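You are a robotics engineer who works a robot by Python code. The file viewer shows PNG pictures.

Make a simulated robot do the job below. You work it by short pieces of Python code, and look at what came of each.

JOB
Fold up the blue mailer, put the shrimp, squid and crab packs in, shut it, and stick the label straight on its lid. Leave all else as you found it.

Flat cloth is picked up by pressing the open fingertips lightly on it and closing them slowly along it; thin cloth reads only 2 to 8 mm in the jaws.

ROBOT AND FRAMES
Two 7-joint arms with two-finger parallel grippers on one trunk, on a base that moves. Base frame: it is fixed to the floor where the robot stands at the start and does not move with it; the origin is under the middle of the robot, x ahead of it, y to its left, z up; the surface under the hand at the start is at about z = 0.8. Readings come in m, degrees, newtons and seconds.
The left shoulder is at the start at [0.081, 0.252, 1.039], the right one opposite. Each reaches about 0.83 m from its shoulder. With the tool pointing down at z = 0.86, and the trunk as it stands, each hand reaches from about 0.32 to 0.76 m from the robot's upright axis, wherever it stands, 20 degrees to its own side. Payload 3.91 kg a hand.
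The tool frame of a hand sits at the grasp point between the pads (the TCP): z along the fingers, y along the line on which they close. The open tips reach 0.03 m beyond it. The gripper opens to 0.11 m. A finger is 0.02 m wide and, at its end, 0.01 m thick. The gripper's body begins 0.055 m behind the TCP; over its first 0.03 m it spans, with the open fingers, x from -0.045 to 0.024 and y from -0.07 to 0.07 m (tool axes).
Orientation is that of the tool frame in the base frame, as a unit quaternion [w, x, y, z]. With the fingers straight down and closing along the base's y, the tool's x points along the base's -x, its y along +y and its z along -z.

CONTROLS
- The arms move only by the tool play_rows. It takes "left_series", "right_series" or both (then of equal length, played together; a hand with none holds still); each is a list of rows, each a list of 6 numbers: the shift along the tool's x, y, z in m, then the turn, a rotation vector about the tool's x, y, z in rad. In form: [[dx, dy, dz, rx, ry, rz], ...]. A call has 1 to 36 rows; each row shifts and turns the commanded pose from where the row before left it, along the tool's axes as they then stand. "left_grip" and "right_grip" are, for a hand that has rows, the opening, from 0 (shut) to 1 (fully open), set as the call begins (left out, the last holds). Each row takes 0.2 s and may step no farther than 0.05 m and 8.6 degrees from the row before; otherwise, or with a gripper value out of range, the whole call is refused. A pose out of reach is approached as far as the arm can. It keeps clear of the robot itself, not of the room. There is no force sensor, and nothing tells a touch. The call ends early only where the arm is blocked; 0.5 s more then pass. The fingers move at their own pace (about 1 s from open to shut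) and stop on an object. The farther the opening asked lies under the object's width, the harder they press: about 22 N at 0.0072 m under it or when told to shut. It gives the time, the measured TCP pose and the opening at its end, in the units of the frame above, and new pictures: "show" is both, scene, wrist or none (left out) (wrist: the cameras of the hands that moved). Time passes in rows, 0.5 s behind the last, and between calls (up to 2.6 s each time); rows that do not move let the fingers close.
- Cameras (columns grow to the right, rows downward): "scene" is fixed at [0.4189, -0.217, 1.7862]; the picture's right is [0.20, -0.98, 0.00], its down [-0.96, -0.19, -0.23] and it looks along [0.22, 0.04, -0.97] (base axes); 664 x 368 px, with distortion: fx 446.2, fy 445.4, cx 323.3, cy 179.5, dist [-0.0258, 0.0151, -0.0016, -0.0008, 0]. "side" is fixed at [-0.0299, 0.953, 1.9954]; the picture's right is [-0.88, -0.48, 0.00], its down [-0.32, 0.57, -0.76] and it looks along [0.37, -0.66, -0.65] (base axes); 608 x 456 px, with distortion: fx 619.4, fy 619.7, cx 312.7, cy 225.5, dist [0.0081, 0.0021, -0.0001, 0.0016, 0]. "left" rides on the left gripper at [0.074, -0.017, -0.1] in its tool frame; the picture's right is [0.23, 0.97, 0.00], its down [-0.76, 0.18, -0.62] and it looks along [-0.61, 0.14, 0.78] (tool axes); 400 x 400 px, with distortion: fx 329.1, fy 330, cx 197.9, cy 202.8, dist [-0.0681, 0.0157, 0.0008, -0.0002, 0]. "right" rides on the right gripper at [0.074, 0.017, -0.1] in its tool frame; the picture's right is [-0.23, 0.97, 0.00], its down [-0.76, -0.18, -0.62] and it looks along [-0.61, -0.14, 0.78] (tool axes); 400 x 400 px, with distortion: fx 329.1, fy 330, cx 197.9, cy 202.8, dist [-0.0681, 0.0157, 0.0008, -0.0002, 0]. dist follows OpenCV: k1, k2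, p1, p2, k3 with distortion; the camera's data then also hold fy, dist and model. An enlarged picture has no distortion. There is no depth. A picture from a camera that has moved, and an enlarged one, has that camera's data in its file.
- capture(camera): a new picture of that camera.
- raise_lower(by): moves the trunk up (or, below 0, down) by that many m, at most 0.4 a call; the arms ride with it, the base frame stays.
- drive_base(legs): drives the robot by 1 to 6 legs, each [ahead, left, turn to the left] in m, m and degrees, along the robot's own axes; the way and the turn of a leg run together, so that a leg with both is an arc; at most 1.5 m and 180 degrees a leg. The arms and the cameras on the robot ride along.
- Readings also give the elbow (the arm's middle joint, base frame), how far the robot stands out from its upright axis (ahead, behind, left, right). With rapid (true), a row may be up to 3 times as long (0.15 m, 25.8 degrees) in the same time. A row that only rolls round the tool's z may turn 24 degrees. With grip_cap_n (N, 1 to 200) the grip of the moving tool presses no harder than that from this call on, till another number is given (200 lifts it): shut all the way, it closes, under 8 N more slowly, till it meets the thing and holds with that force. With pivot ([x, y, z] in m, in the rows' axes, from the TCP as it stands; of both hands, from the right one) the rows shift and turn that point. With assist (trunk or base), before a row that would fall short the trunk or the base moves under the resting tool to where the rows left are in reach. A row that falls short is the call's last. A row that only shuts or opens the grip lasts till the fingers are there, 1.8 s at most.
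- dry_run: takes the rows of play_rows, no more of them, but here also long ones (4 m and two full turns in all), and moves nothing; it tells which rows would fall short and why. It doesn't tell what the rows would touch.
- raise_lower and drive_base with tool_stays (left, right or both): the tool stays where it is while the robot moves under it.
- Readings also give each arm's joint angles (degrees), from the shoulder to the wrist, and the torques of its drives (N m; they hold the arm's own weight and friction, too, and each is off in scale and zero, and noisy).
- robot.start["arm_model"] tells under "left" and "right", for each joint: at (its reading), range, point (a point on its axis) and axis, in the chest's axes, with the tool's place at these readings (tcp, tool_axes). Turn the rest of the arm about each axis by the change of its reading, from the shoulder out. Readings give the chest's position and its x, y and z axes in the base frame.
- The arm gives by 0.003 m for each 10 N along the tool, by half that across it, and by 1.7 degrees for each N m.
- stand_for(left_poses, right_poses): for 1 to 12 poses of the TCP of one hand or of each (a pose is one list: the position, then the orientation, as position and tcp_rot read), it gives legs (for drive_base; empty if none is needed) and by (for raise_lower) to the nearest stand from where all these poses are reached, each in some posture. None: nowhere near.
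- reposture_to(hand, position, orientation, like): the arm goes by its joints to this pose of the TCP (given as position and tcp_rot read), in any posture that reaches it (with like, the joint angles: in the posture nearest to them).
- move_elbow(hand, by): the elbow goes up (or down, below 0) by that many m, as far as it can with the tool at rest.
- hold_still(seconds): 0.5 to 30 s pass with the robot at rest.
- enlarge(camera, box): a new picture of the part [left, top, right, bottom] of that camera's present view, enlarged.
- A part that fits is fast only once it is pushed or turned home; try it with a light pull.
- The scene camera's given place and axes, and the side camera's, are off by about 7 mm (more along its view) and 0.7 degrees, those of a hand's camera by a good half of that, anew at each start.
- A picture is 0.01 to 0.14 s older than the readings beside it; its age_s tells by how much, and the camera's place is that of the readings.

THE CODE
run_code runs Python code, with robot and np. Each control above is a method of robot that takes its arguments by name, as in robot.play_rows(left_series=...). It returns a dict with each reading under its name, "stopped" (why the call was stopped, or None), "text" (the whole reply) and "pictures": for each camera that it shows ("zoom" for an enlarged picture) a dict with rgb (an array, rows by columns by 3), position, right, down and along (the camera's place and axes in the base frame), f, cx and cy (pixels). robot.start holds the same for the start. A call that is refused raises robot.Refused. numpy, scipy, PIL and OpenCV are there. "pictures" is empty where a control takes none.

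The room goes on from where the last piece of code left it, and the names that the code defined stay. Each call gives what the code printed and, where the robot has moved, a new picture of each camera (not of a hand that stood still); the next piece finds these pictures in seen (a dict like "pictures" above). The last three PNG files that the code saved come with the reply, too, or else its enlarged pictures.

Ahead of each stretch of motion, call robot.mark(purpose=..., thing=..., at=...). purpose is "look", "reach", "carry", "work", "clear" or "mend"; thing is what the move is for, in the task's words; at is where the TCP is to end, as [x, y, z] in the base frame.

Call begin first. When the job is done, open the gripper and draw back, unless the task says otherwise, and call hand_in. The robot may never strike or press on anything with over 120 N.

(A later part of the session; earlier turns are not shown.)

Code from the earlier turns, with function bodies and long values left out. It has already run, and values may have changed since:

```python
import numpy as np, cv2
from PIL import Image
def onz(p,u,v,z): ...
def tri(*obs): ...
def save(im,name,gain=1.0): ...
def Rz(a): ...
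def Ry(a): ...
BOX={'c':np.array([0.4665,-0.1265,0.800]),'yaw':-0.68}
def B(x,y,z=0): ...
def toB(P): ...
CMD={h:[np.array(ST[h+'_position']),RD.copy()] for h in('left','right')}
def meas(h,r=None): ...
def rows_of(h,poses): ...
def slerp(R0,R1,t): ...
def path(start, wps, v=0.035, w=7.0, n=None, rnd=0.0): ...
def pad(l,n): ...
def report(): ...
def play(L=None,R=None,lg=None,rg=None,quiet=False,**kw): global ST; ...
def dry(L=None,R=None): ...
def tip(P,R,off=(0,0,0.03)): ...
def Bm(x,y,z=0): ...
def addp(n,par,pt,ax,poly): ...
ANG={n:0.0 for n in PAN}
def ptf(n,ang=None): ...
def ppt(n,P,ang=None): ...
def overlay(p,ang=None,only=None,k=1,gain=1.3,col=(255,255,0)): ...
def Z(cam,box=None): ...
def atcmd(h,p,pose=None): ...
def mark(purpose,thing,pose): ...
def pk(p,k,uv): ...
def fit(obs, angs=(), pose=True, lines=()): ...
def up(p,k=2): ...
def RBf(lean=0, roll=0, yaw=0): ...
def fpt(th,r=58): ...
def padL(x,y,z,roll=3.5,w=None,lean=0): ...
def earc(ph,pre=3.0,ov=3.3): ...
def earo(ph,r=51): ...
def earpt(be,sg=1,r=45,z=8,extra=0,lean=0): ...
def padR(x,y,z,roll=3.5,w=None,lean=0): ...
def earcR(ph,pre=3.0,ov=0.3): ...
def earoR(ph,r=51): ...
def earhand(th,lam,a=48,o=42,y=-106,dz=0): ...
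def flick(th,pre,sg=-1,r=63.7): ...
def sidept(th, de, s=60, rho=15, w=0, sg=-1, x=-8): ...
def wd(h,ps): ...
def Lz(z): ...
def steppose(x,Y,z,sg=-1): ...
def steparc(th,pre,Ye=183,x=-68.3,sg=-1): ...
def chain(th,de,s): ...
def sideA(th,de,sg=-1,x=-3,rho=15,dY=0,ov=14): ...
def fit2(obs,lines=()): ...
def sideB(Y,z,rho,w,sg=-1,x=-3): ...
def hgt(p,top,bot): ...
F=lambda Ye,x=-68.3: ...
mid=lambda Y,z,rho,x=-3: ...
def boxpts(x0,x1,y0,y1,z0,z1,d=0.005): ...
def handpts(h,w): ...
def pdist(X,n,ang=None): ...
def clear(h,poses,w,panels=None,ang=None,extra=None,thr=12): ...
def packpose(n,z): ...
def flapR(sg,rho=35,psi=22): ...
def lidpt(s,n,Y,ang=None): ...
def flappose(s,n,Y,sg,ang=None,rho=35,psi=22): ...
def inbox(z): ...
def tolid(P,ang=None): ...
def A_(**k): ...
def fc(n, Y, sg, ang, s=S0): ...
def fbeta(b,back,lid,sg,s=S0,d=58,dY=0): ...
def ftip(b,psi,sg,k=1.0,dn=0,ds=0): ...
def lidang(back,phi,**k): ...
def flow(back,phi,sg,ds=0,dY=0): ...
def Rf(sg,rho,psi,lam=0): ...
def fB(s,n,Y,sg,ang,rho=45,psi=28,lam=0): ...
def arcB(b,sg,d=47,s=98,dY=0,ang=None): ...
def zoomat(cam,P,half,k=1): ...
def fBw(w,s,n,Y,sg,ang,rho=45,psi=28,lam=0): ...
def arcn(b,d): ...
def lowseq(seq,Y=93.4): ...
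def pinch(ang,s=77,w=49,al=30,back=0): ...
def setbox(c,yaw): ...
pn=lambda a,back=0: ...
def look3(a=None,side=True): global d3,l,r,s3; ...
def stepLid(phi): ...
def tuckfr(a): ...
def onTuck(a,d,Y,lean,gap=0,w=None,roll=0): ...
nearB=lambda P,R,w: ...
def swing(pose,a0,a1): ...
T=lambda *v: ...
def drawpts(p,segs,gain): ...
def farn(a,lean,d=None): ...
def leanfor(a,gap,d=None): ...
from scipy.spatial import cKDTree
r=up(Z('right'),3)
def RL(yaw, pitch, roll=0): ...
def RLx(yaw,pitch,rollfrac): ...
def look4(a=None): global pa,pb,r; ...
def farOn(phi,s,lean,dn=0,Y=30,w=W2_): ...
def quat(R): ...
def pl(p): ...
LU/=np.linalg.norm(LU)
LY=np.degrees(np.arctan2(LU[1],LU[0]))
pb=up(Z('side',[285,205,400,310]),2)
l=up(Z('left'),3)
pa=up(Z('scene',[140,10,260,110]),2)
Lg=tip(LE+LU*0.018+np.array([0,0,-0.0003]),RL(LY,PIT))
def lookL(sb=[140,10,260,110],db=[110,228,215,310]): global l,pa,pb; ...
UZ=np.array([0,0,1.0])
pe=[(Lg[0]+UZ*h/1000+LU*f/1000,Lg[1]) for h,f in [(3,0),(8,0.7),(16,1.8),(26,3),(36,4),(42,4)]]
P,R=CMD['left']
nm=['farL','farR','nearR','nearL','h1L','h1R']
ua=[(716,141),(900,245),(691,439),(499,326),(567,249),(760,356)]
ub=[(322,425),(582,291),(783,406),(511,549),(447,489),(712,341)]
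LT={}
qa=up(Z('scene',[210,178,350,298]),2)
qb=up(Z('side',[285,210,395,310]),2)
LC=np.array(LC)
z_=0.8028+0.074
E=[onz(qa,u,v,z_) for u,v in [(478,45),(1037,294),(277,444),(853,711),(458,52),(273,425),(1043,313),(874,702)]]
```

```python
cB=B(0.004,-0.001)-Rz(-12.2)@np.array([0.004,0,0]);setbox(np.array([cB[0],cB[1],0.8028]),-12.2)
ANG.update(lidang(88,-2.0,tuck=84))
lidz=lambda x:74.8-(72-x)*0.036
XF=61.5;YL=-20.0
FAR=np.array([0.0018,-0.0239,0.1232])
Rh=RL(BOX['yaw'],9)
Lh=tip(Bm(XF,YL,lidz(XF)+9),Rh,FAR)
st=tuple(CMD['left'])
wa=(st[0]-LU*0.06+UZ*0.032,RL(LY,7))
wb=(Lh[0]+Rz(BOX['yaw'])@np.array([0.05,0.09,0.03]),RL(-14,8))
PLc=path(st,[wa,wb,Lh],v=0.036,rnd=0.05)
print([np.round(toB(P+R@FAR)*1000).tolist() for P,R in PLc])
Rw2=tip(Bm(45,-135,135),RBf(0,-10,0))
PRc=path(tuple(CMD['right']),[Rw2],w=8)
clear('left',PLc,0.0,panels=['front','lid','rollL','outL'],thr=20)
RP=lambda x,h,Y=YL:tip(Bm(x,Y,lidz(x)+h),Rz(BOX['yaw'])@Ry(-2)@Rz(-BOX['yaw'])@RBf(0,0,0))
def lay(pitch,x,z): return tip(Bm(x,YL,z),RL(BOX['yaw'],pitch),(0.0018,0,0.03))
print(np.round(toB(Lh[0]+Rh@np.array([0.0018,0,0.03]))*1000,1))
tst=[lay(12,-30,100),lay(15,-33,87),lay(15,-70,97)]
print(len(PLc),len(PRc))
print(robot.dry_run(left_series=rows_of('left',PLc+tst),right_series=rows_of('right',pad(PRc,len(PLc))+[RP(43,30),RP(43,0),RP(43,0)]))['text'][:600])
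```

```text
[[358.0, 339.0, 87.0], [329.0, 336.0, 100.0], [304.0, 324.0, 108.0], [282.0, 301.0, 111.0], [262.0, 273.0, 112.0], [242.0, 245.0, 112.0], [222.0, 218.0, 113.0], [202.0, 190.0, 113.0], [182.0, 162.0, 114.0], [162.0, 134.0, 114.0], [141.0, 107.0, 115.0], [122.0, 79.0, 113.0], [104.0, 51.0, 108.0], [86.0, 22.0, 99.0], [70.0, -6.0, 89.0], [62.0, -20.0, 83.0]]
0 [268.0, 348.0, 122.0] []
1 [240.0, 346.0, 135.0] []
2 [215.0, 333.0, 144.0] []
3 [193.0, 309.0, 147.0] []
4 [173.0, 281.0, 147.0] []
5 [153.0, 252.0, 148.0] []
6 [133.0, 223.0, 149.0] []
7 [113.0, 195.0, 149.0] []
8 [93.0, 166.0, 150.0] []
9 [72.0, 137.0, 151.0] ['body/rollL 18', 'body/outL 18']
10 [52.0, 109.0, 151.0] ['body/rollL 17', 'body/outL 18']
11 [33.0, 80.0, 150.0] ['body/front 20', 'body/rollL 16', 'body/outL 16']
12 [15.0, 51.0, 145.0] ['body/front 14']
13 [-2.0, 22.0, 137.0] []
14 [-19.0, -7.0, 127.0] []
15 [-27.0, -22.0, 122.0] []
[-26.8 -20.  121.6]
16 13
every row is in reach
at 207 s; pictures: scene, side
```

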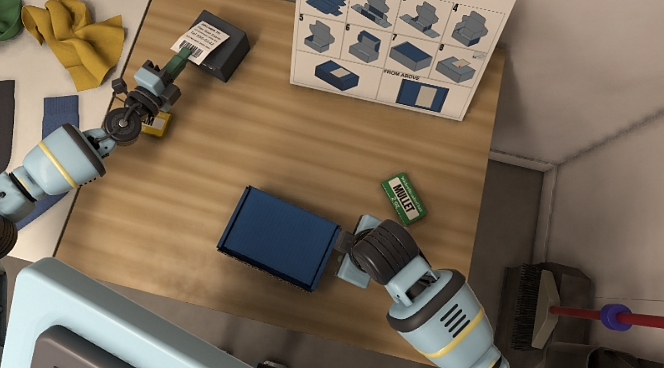

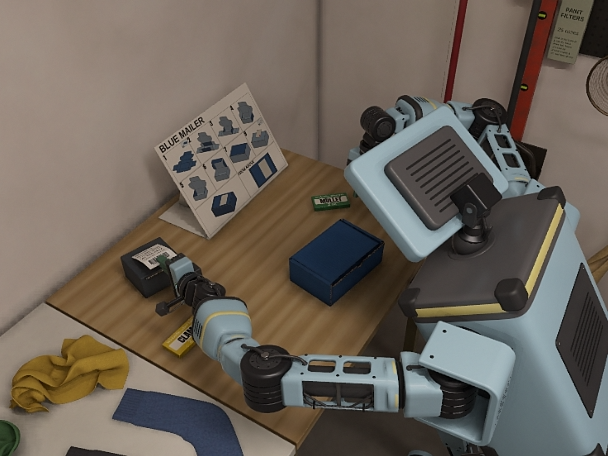

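```python
mark('carry','label',Lh)
play(PLc,PRc,rg=0.028/0.11)
def lookB():
    global qa,qb,l,r
    qa=up(Z('scene',[210,178,350,298]),2);qb=up(Z('side',[285,210,395,310]),2);l=up(Z('left'),2);r=up(Z('right'),2)
    tg=[Bm(x,y,lidz(x)) for x,y in [(XF,YL+38.1),(XF,YL-38.1),(XF-114.3,YL-38.1),(XF-114.3,YL+38.1),(XF,YL+38.1)]]
    Image.fromarray(drawpts(qa,[(tg,(255,0,0))],1.4)).save('a.png');Image.fromarray(drawpts(qb,[(tg,(255,0,0))],1.6)).save('b.png')
    Image.fromarray(np.hstack([drawpts(l,[(tg,(255,0,0))],1.3),drawpts(r,[(tg,(255,0,0))],1.3)])).save('c.png')
lookB()
```

```text
t 210.7
left p [ 0.4342 -0.1269  0.9262] meas-cmd mm [-1.6 -1.3 -2.9] deg [0.  0.1 0.1] w 0.0004 
   q [124.1, -9.3, -105.2, 116.6, 9.0, -111.0, 18.7] tq [13.7, 1.3, 6.07, 0.11, -0.81, 0.05, 0.1] elb [0.4058, 0.1705, 1.0309]
right p [ 0.5101 -0.2634  0.9675] meas-cmd mm [ 0.2 -0.6  0.2] deg [ 0.1 -0.1  0.1] w 0.0288 
   q [151.3, 54.4, -106.2, 104.5, 111.8, -83.6, 60.1] tq [17.82, -4.18, 8.69, -1.89, 0.22, 0.15, -0.08] elb [0.277, -0.5065, 1.1307]
at 211 s; pictures: scene, right, left, side, a.png, b.png, c.png
```

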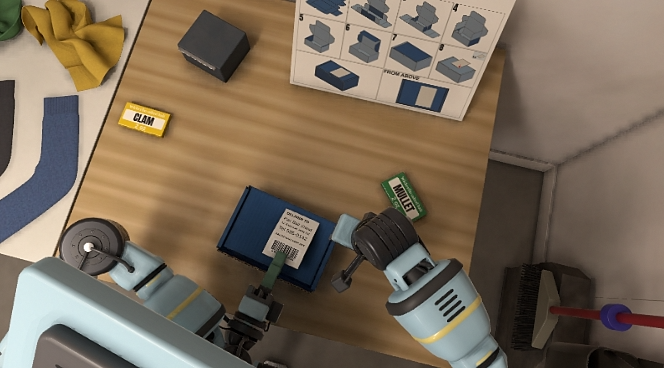

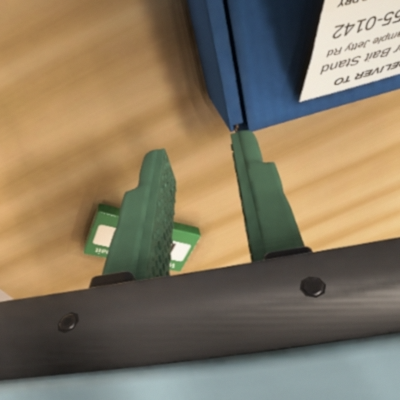

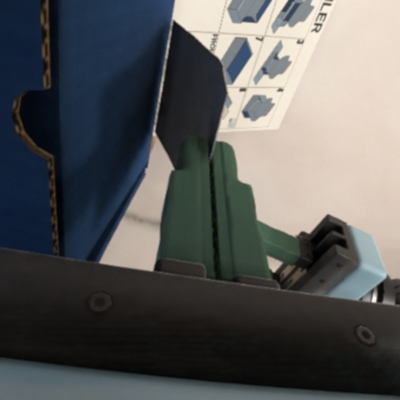

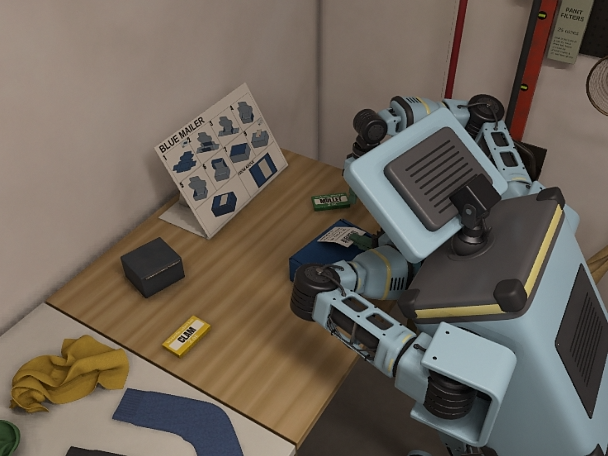

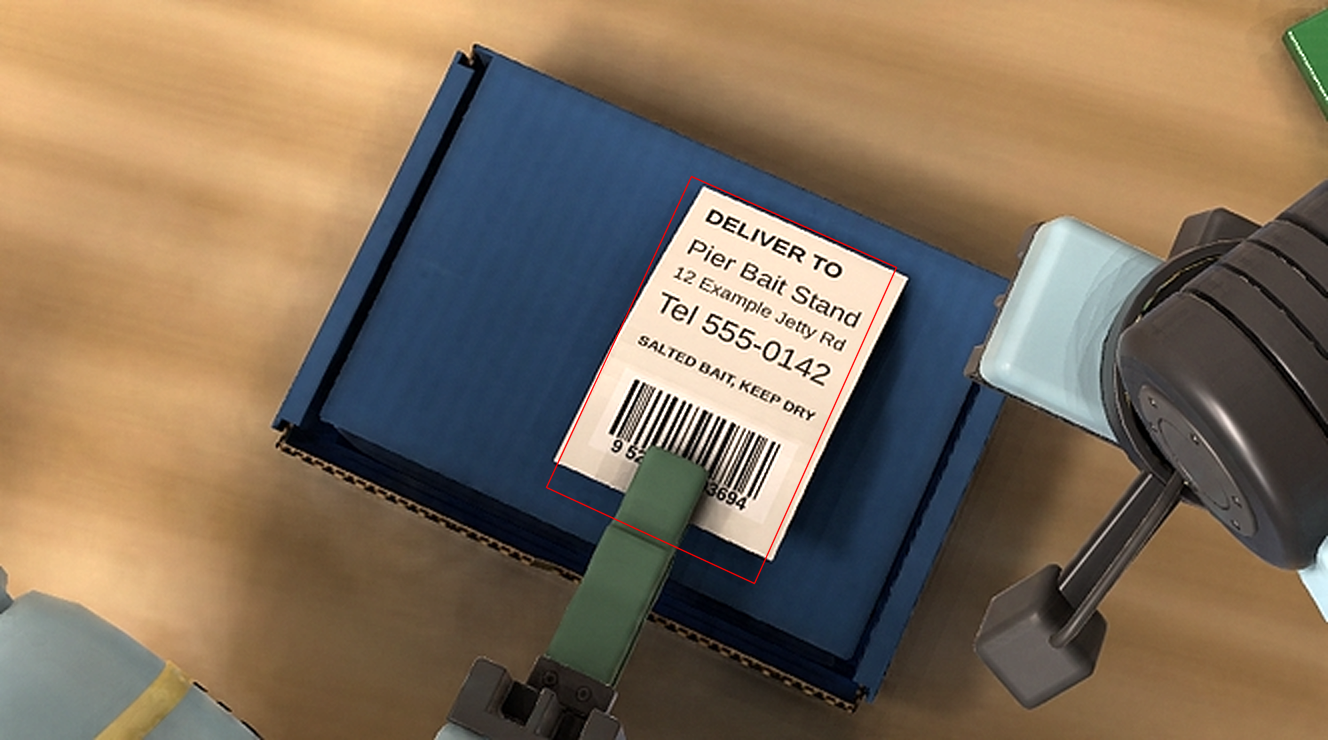

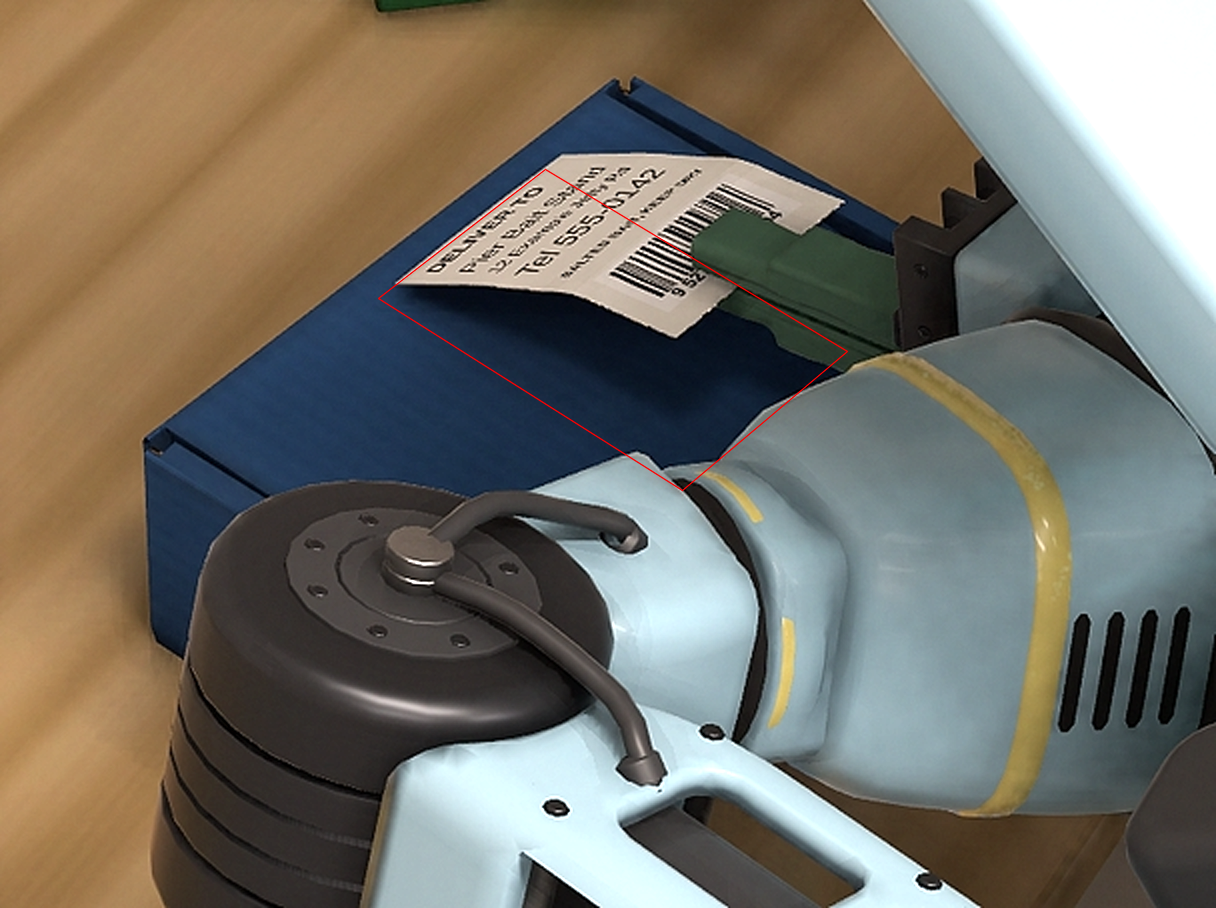

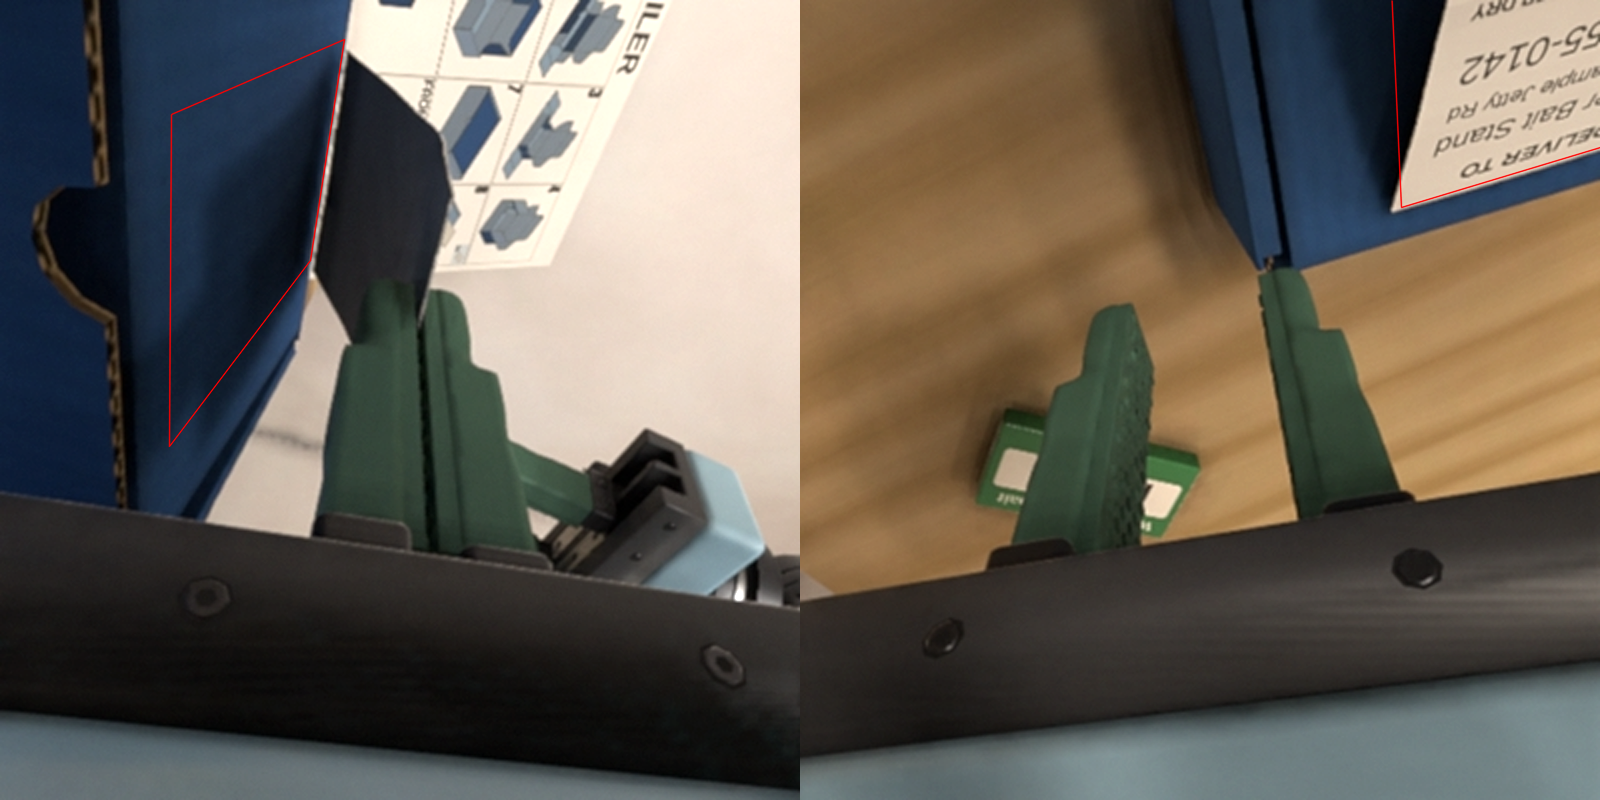

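```python
Q=[]
for a_,b_ in [((702,186),(396,283)),((908,278),(562,154)),((773,560),(845,201)),((554,459),(676,337))]:
    X,e=tri((qa,*a_),(qb,*b_));Q.append(toB(X)*1000);print(np.round(Q[-1],1),e)
Q=np.array(Q)
for i,j in ((0,1),(3,2)):
    d=Q[i]-Q[j];print('edge',np.degrees(np.arctan2(-d[0],d[1])))
d=(Q[0]+Q[1])-(Q[2]+Q[3]);print('axis',np.degrees(np.arctan2(d[1],d[0])),(Q[0]+Q[1])/2,(Q[2]+Q[3])/2)
P,R=CMD['left'];print('model far',toB(P+R@FAR)*1000,'model near',toB(P+R@np.array([0.0018,0,0.0125]))*1000)
```

```text
[59.3 12.8 78.1] [0.0001, 0.0001]
[ 59.5 -63.6  77.8] [0.0002, 0.0002]
[-44.1 -63.7 119.8] [0.0, 0.0]
[-43.8  12.6 120. ] [0.0, 0.0]
edge 0.11508462067074071
edge -0.243383308149182
axis 0.09092952370925549 [ 59.4004 -25.402   77.9249] [-43.9494 -25.566  119.8626]
model far [ 61.5   -20.     83.422] model near [-44.0983 -20.     124.345 ]
at 211 s; pictures: none, as the robot has not moved
```

```python
DL=np.array([0,5.0,4.4])
def lay(pitch,x,z): return tip(Bm(x+DL[0],YL+DL[1],z+DL[2]),RL(BOX['yaw'],pitch),(0.0018,0,0.03))
LAY=[lay(9,-25.0,116.5),lay(9,-24.6,113),lay(10.5,-28.8,106),lay(12.5,-32,98),lay(14.3,-33.3,91),lay(15,-33.6,87.5)]
print(np.round((LAY[0][0]-CMD['left'][0])*1000,1))
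mark('carry','label',LAY[-1])
play(LAY)
lookB()
```

```text
[ 2.8  4.5 -0.7]
t 212.1
left p [ 0.4311 -0.1195  0.9005] meas-cmd mm [ 0.2 -0.1 -2. ] deg [-0.1 -0.3  0.5] w 0.0004 
   q [120.8, -7.9, -104.9, 117.2, 11.3, -110.0, 18.5] tq [13.49, 0.05, 5.86, 0.0, -1.03, -0.1, 0.04] elb [0.4027, 0.1786, 1.0149]
right p [ 0.5101 -0.2633  0.9674] meas-cmd mm [ 0.2 -0.5  0.1] deg [ 0.1 -0.1  0.1] w 0.0288 
   q [151.2, 54.4, -106.2, 104.5, 111.7, -83.6, 60.1] tq [17.78, -4.38, 8.31, -1.86, 0.14, 0.21, -0.06] elb [0.277, -0.5065, 1.1307]
at 212 s; pictures: scene, left, side, a.png, b.png, c.png
```

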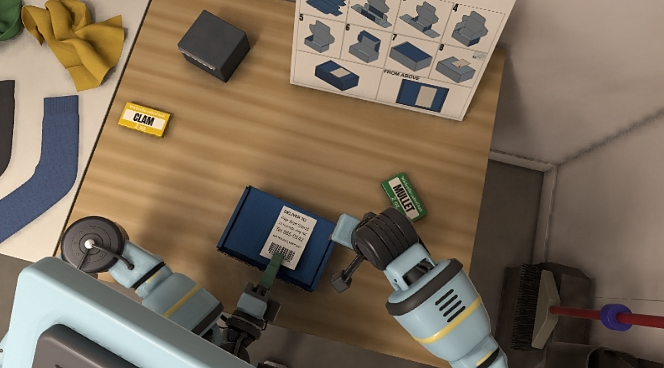

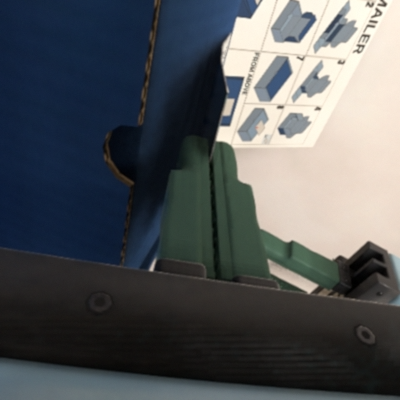

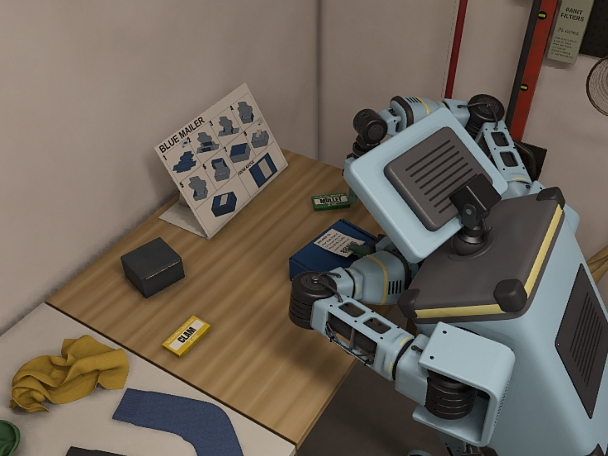

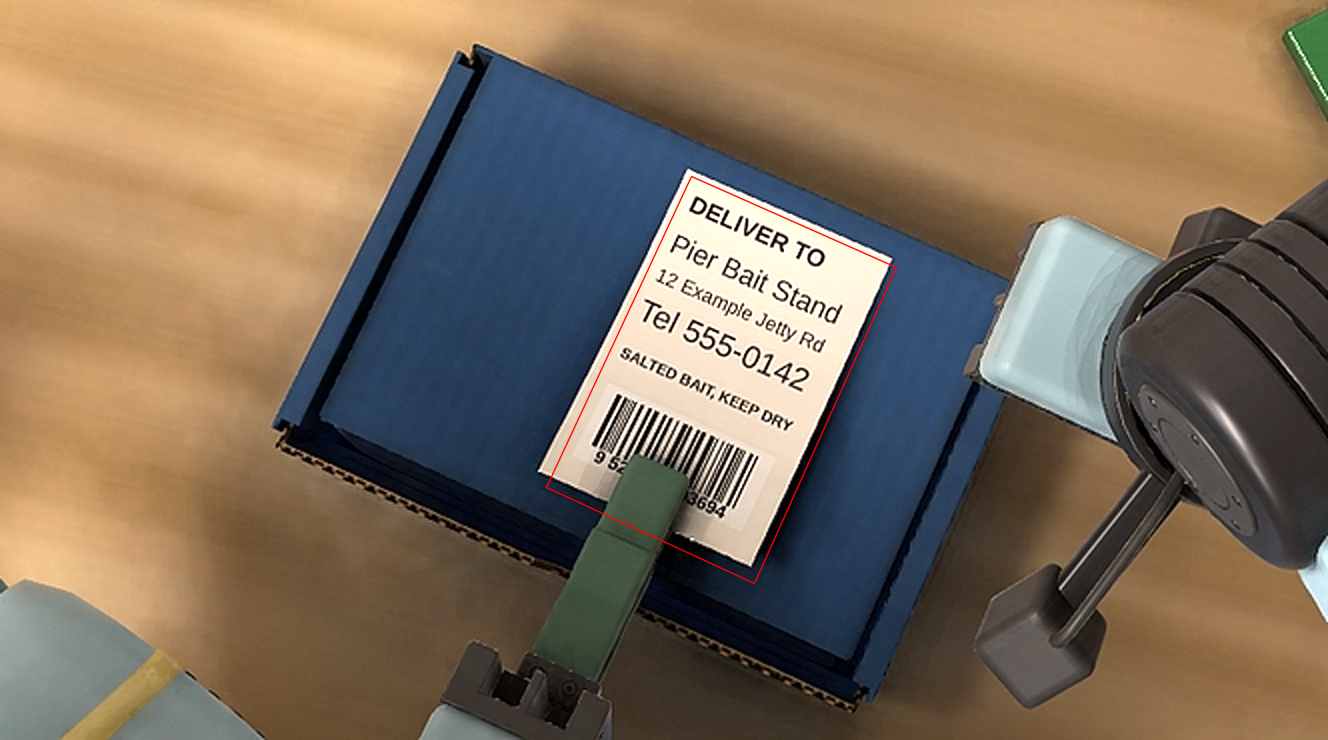

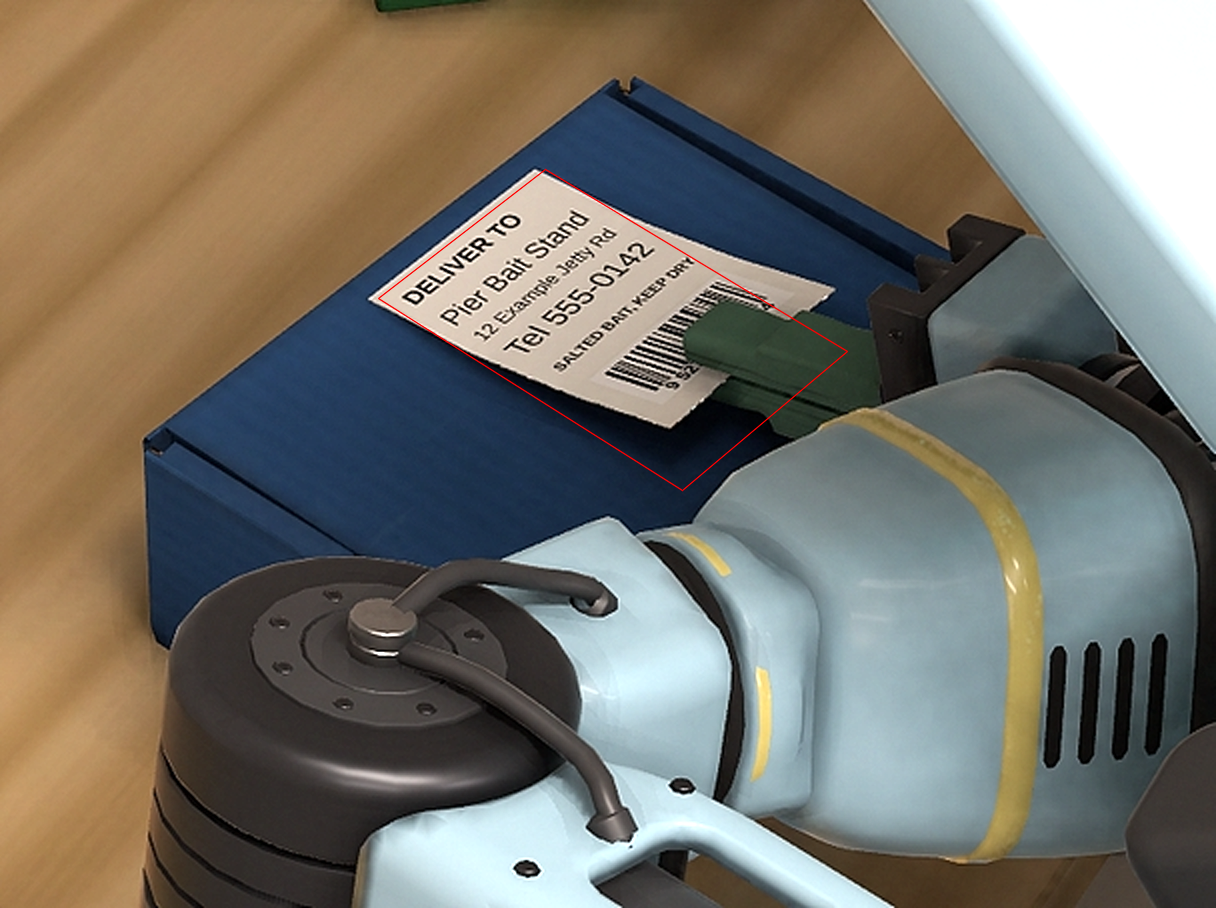

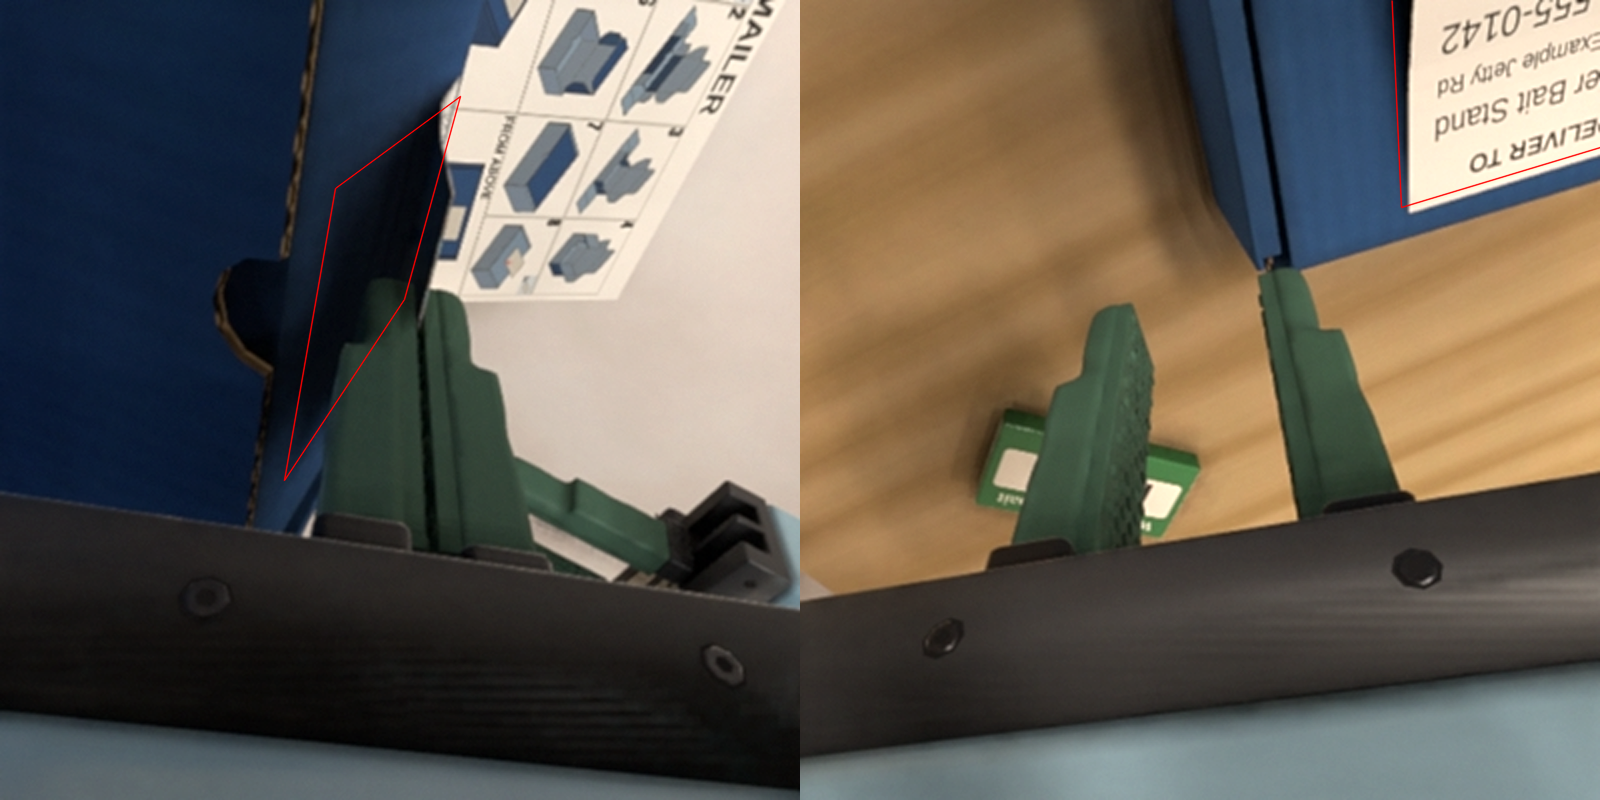

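```python
YP=-19.3
def RP(x,h): return tip(Bm(x,YP,lidz(x)+h),RBf(2,0,0))
st=tuple(CMD['right'])
PRa=path(st,[RP(45,30),RP(45,7)],v=0.033,rnd=0.025)
PRp=[RP(45,2),RP(45,-1.5),RP(45,-3.5)]
Lp_=np.vstack([CMD['left'][0]+X@CMD['left'][1].T for X in handpts('left',0.0).values()]);kd=cKDTree(Lp_)
print([int(1000*kd.query(np.vstack([P+X@R.T for X in handpts('right',0.028).values()]))[0].min()) for P,R in PRa+PRp])
print(np.round(toB(BOX['c']+RP(45,0)[1][:,2]),3), np.round(toB(BOX['c']+(lidpt(50,-1001.35,0)-lidpt(50,-1.35,0))),3))
print(robot.dry_run(right_series=rows_of('right',PRa+PRp+[RP(45,8),RP(7,8),RP(7,-3),RP(-31,8),RP(-31,-3)]))['text'][:300])
mark('work','label',PRp[-1])
play(R=PRa+PRp)
lookB()
```

```text
[100, 77, 63, 54, 43, 36, 34, 33, 33]
[ 0.035 -0.    -0.999] [-0.035  0.     0.999]
every row is in reach
t 214.1
left p [ 0.4314 -0.12    0.9005] meas-cmd mm [ 0.5 -0.6 -2. ] deg [-0.1 -0.4  0.4] w 0.0004 
   q [120.9, -7.9, -104.9, 117.0, 11.3, -109.9, 18.5] tq [13.26, 0.44, 5.66, 0.72, -0.96, 0.04, 0.08] elb [0.4027, 0.1786, 1.0149]
right p [ 0.5344 -0.1437  0.907 ] meas-cmd mm [-0.1  0.7  3.9] deg [ 0.1 -0.3  0.3] w 0.0286 
   q [145.9, 31.0, -110.0, 98.5, 105.8, -79.0, 74.8] tq [15.02, -2.42, 4.88, -1.15, -0.13, 0.65, -0.01] elb [0.3607, -0.3989, 1.1409]
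at 214 s; pictures: scene, right, side, a.png, b.png, c.png
```

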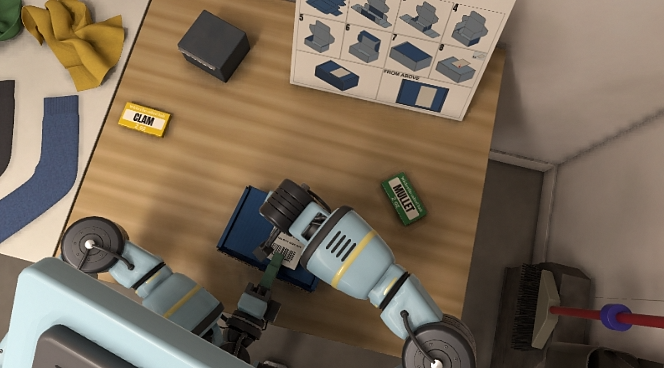

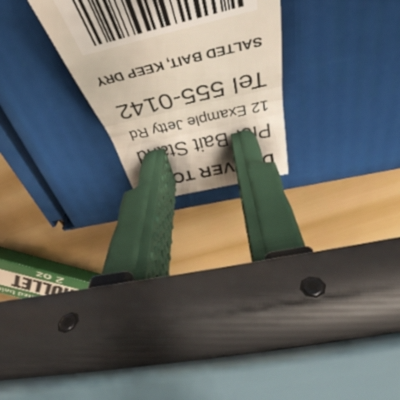

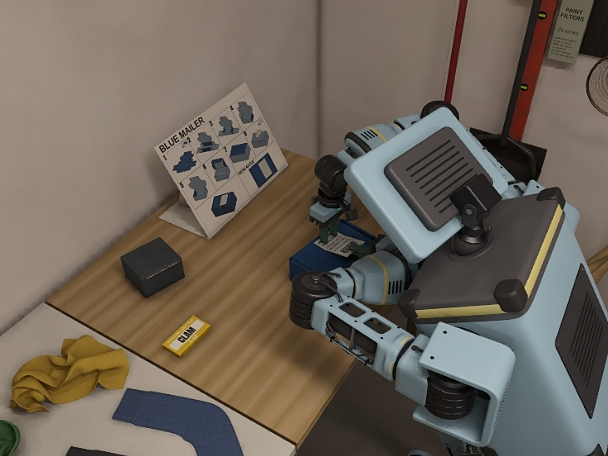

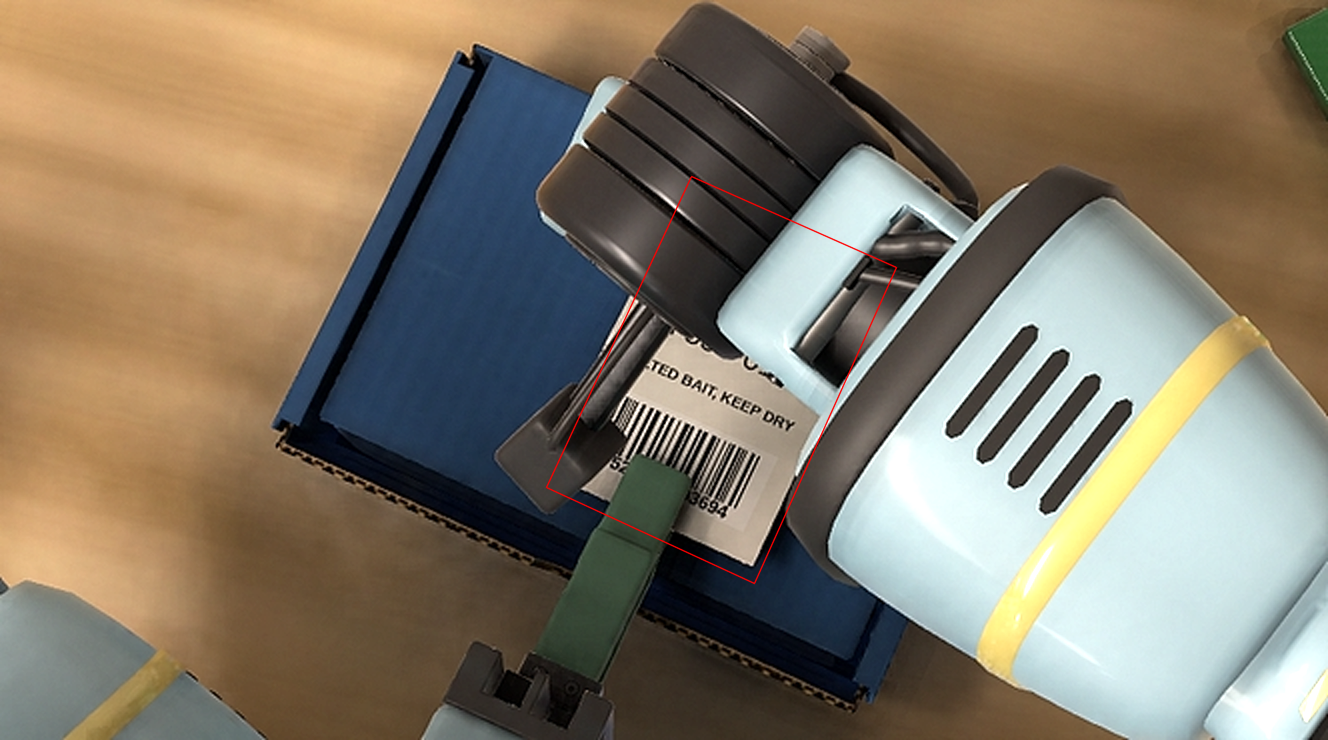

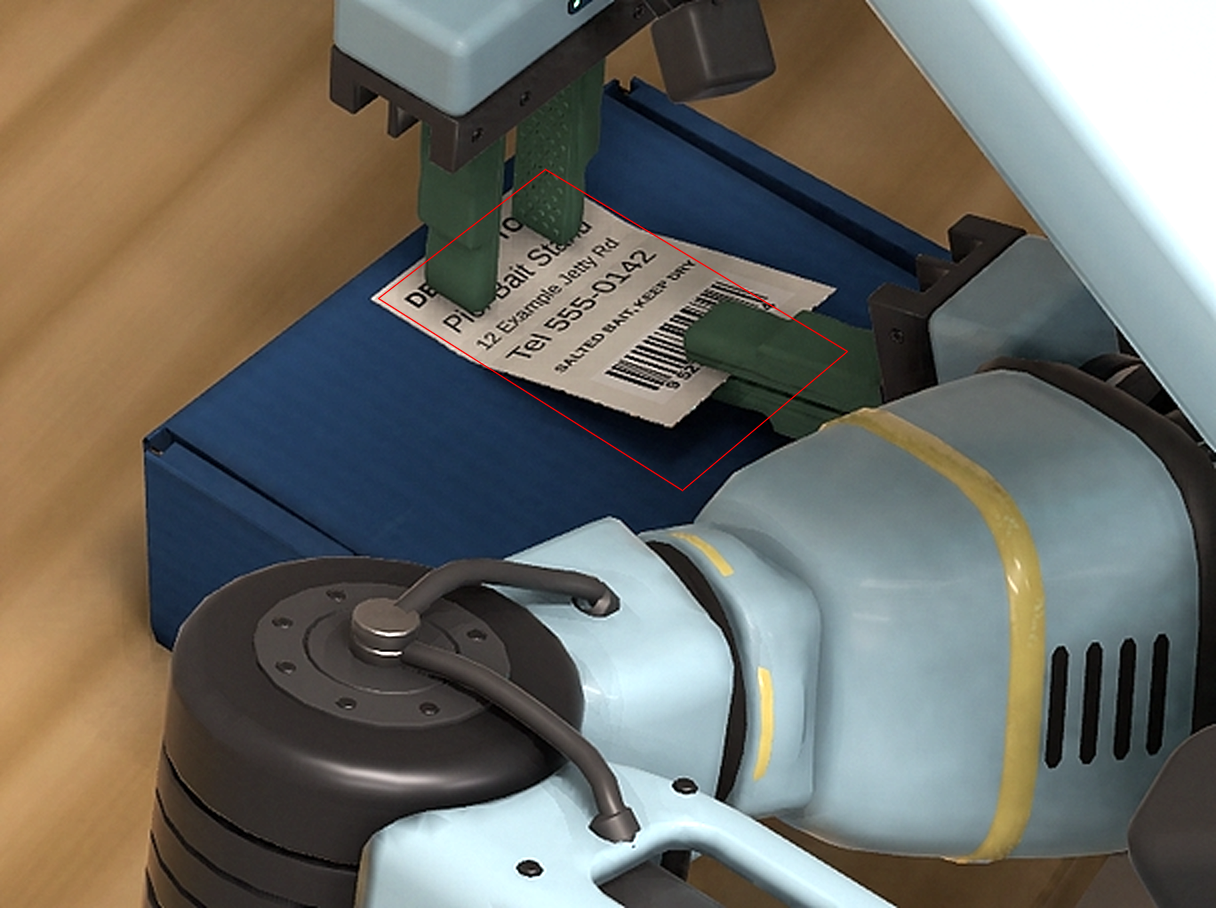

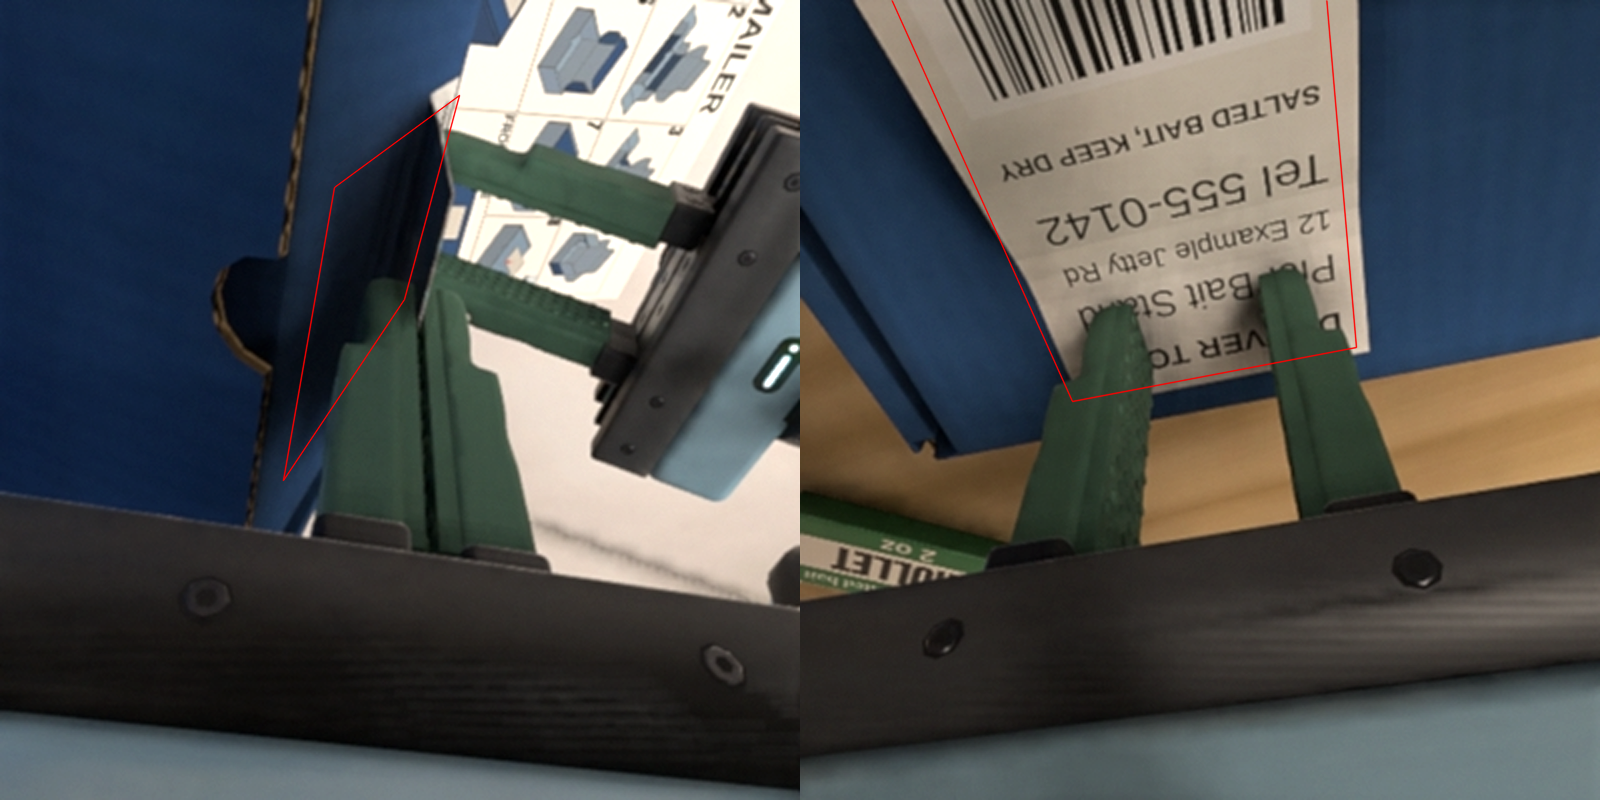

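```python
st=tuple(CMD['left'])
W1=(st[0]-st[1][:,2]*0.032,st[1])
W2=tip(Bm(-68,85,128),RL(-13,27))
W3=tip(Bm(-22,215,150),RL(-16,38))
PLx=[st,st]+path(st,[W1],v=0.014)+path(W1,[W2,W3],v=0.04,rnd=0.04)
print(wd('left',PLx))
clear('left',PLx,0.007,panels=['front','lid','rollL','outL'],thr=12)
Rp_=np.vstack([CMD['right'][0]+X@CMD['right'][1].T for X in handpts('right',0.028).values()]);kd=cKDTree(Rp_)
print([int(1000*kd.query(np.vstack([P+X@R.T for X in handpts('left',0.007).values()]))[0].min()) for P,R in PLx])
o=robot.dry_run(left_series=rows_of('left',PLx));print(o['text'][:400])
if o['text'].startswith('every'):
    mark('clear','label',PLx[-1])
    play(PLx,lg=0.007/0.11)
    lookB()
```

```text
[0.384 0.384 0.38  0.374 0.367 0.364 0.348 0.321 0.298 0.283 0.278 0.28  0.289 0.296]
0 [-34.0, -17.0, 92.0] ['f-/front 8', 'f-/lid 7']
1 [-34.0, -17.0, 92.0] ['f-/front 8', 'f-/lid 7']
2 [-39.0, -17.0, 93.0] ['f-/front 8', 'f-/lid 9']
3 [-49.0, -17.0, 96.0] ['f-/front 9', 'f-/lid 12']
4 [-59.0, -17.0, 99.0] []
5 [-65.0, -17.0, 100.0] []
6 [-65.0, 0.0, 105.0] []
7 [-66.0, 34.0, 114.0] []
8 [-66.0, 68.0, 123.0] []
9 [-61.0, 101.0, 130.0] []
10 [-51.0, 134.0, 136.0] []
11 [-39.0, 166.0, 142.0] []
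12 [-28.0, 199.0, 147.0] []
13 [-22.0, 215.0, 150.0] []
[33, 33, 38, 49, 59, 62, 57, 47, 53, 68, 86, 111, 140, 156]
every row is in reach
t 217.6
left p [0.4957 0.1044 0.9683] meas-cmd mm [-1.1 -0.7 -3. ] deg [0.2 0.1 0.3] w 0.0065 
   q [129.0, 42.2, -85.8, 136.2, 47.5, -82.7, -9.2] tq [13.75, 0.55, 5.83, -1.15, -0.86, 0.27, 0.12] elb [0.348, 0.4549, 1.0692]
right p [ 0.5343 -0.1437  0.907 ] meas-cmd mm [-0.2  0.7  3.9] deg [ 0.1 -0.3  0.3] w 0.0286 
   q [145.6, 30.9, -110.1, 98.4, 105.6, -78.8, 74.8] tq [15.74, -2.16, 5.1, -1.09, 0.13, 0.51, 0.02] elb [0.3608, -0.4001, 1.1465]
at 218 s; pictures: scene, left, side, a.png, b.png, c.png
```

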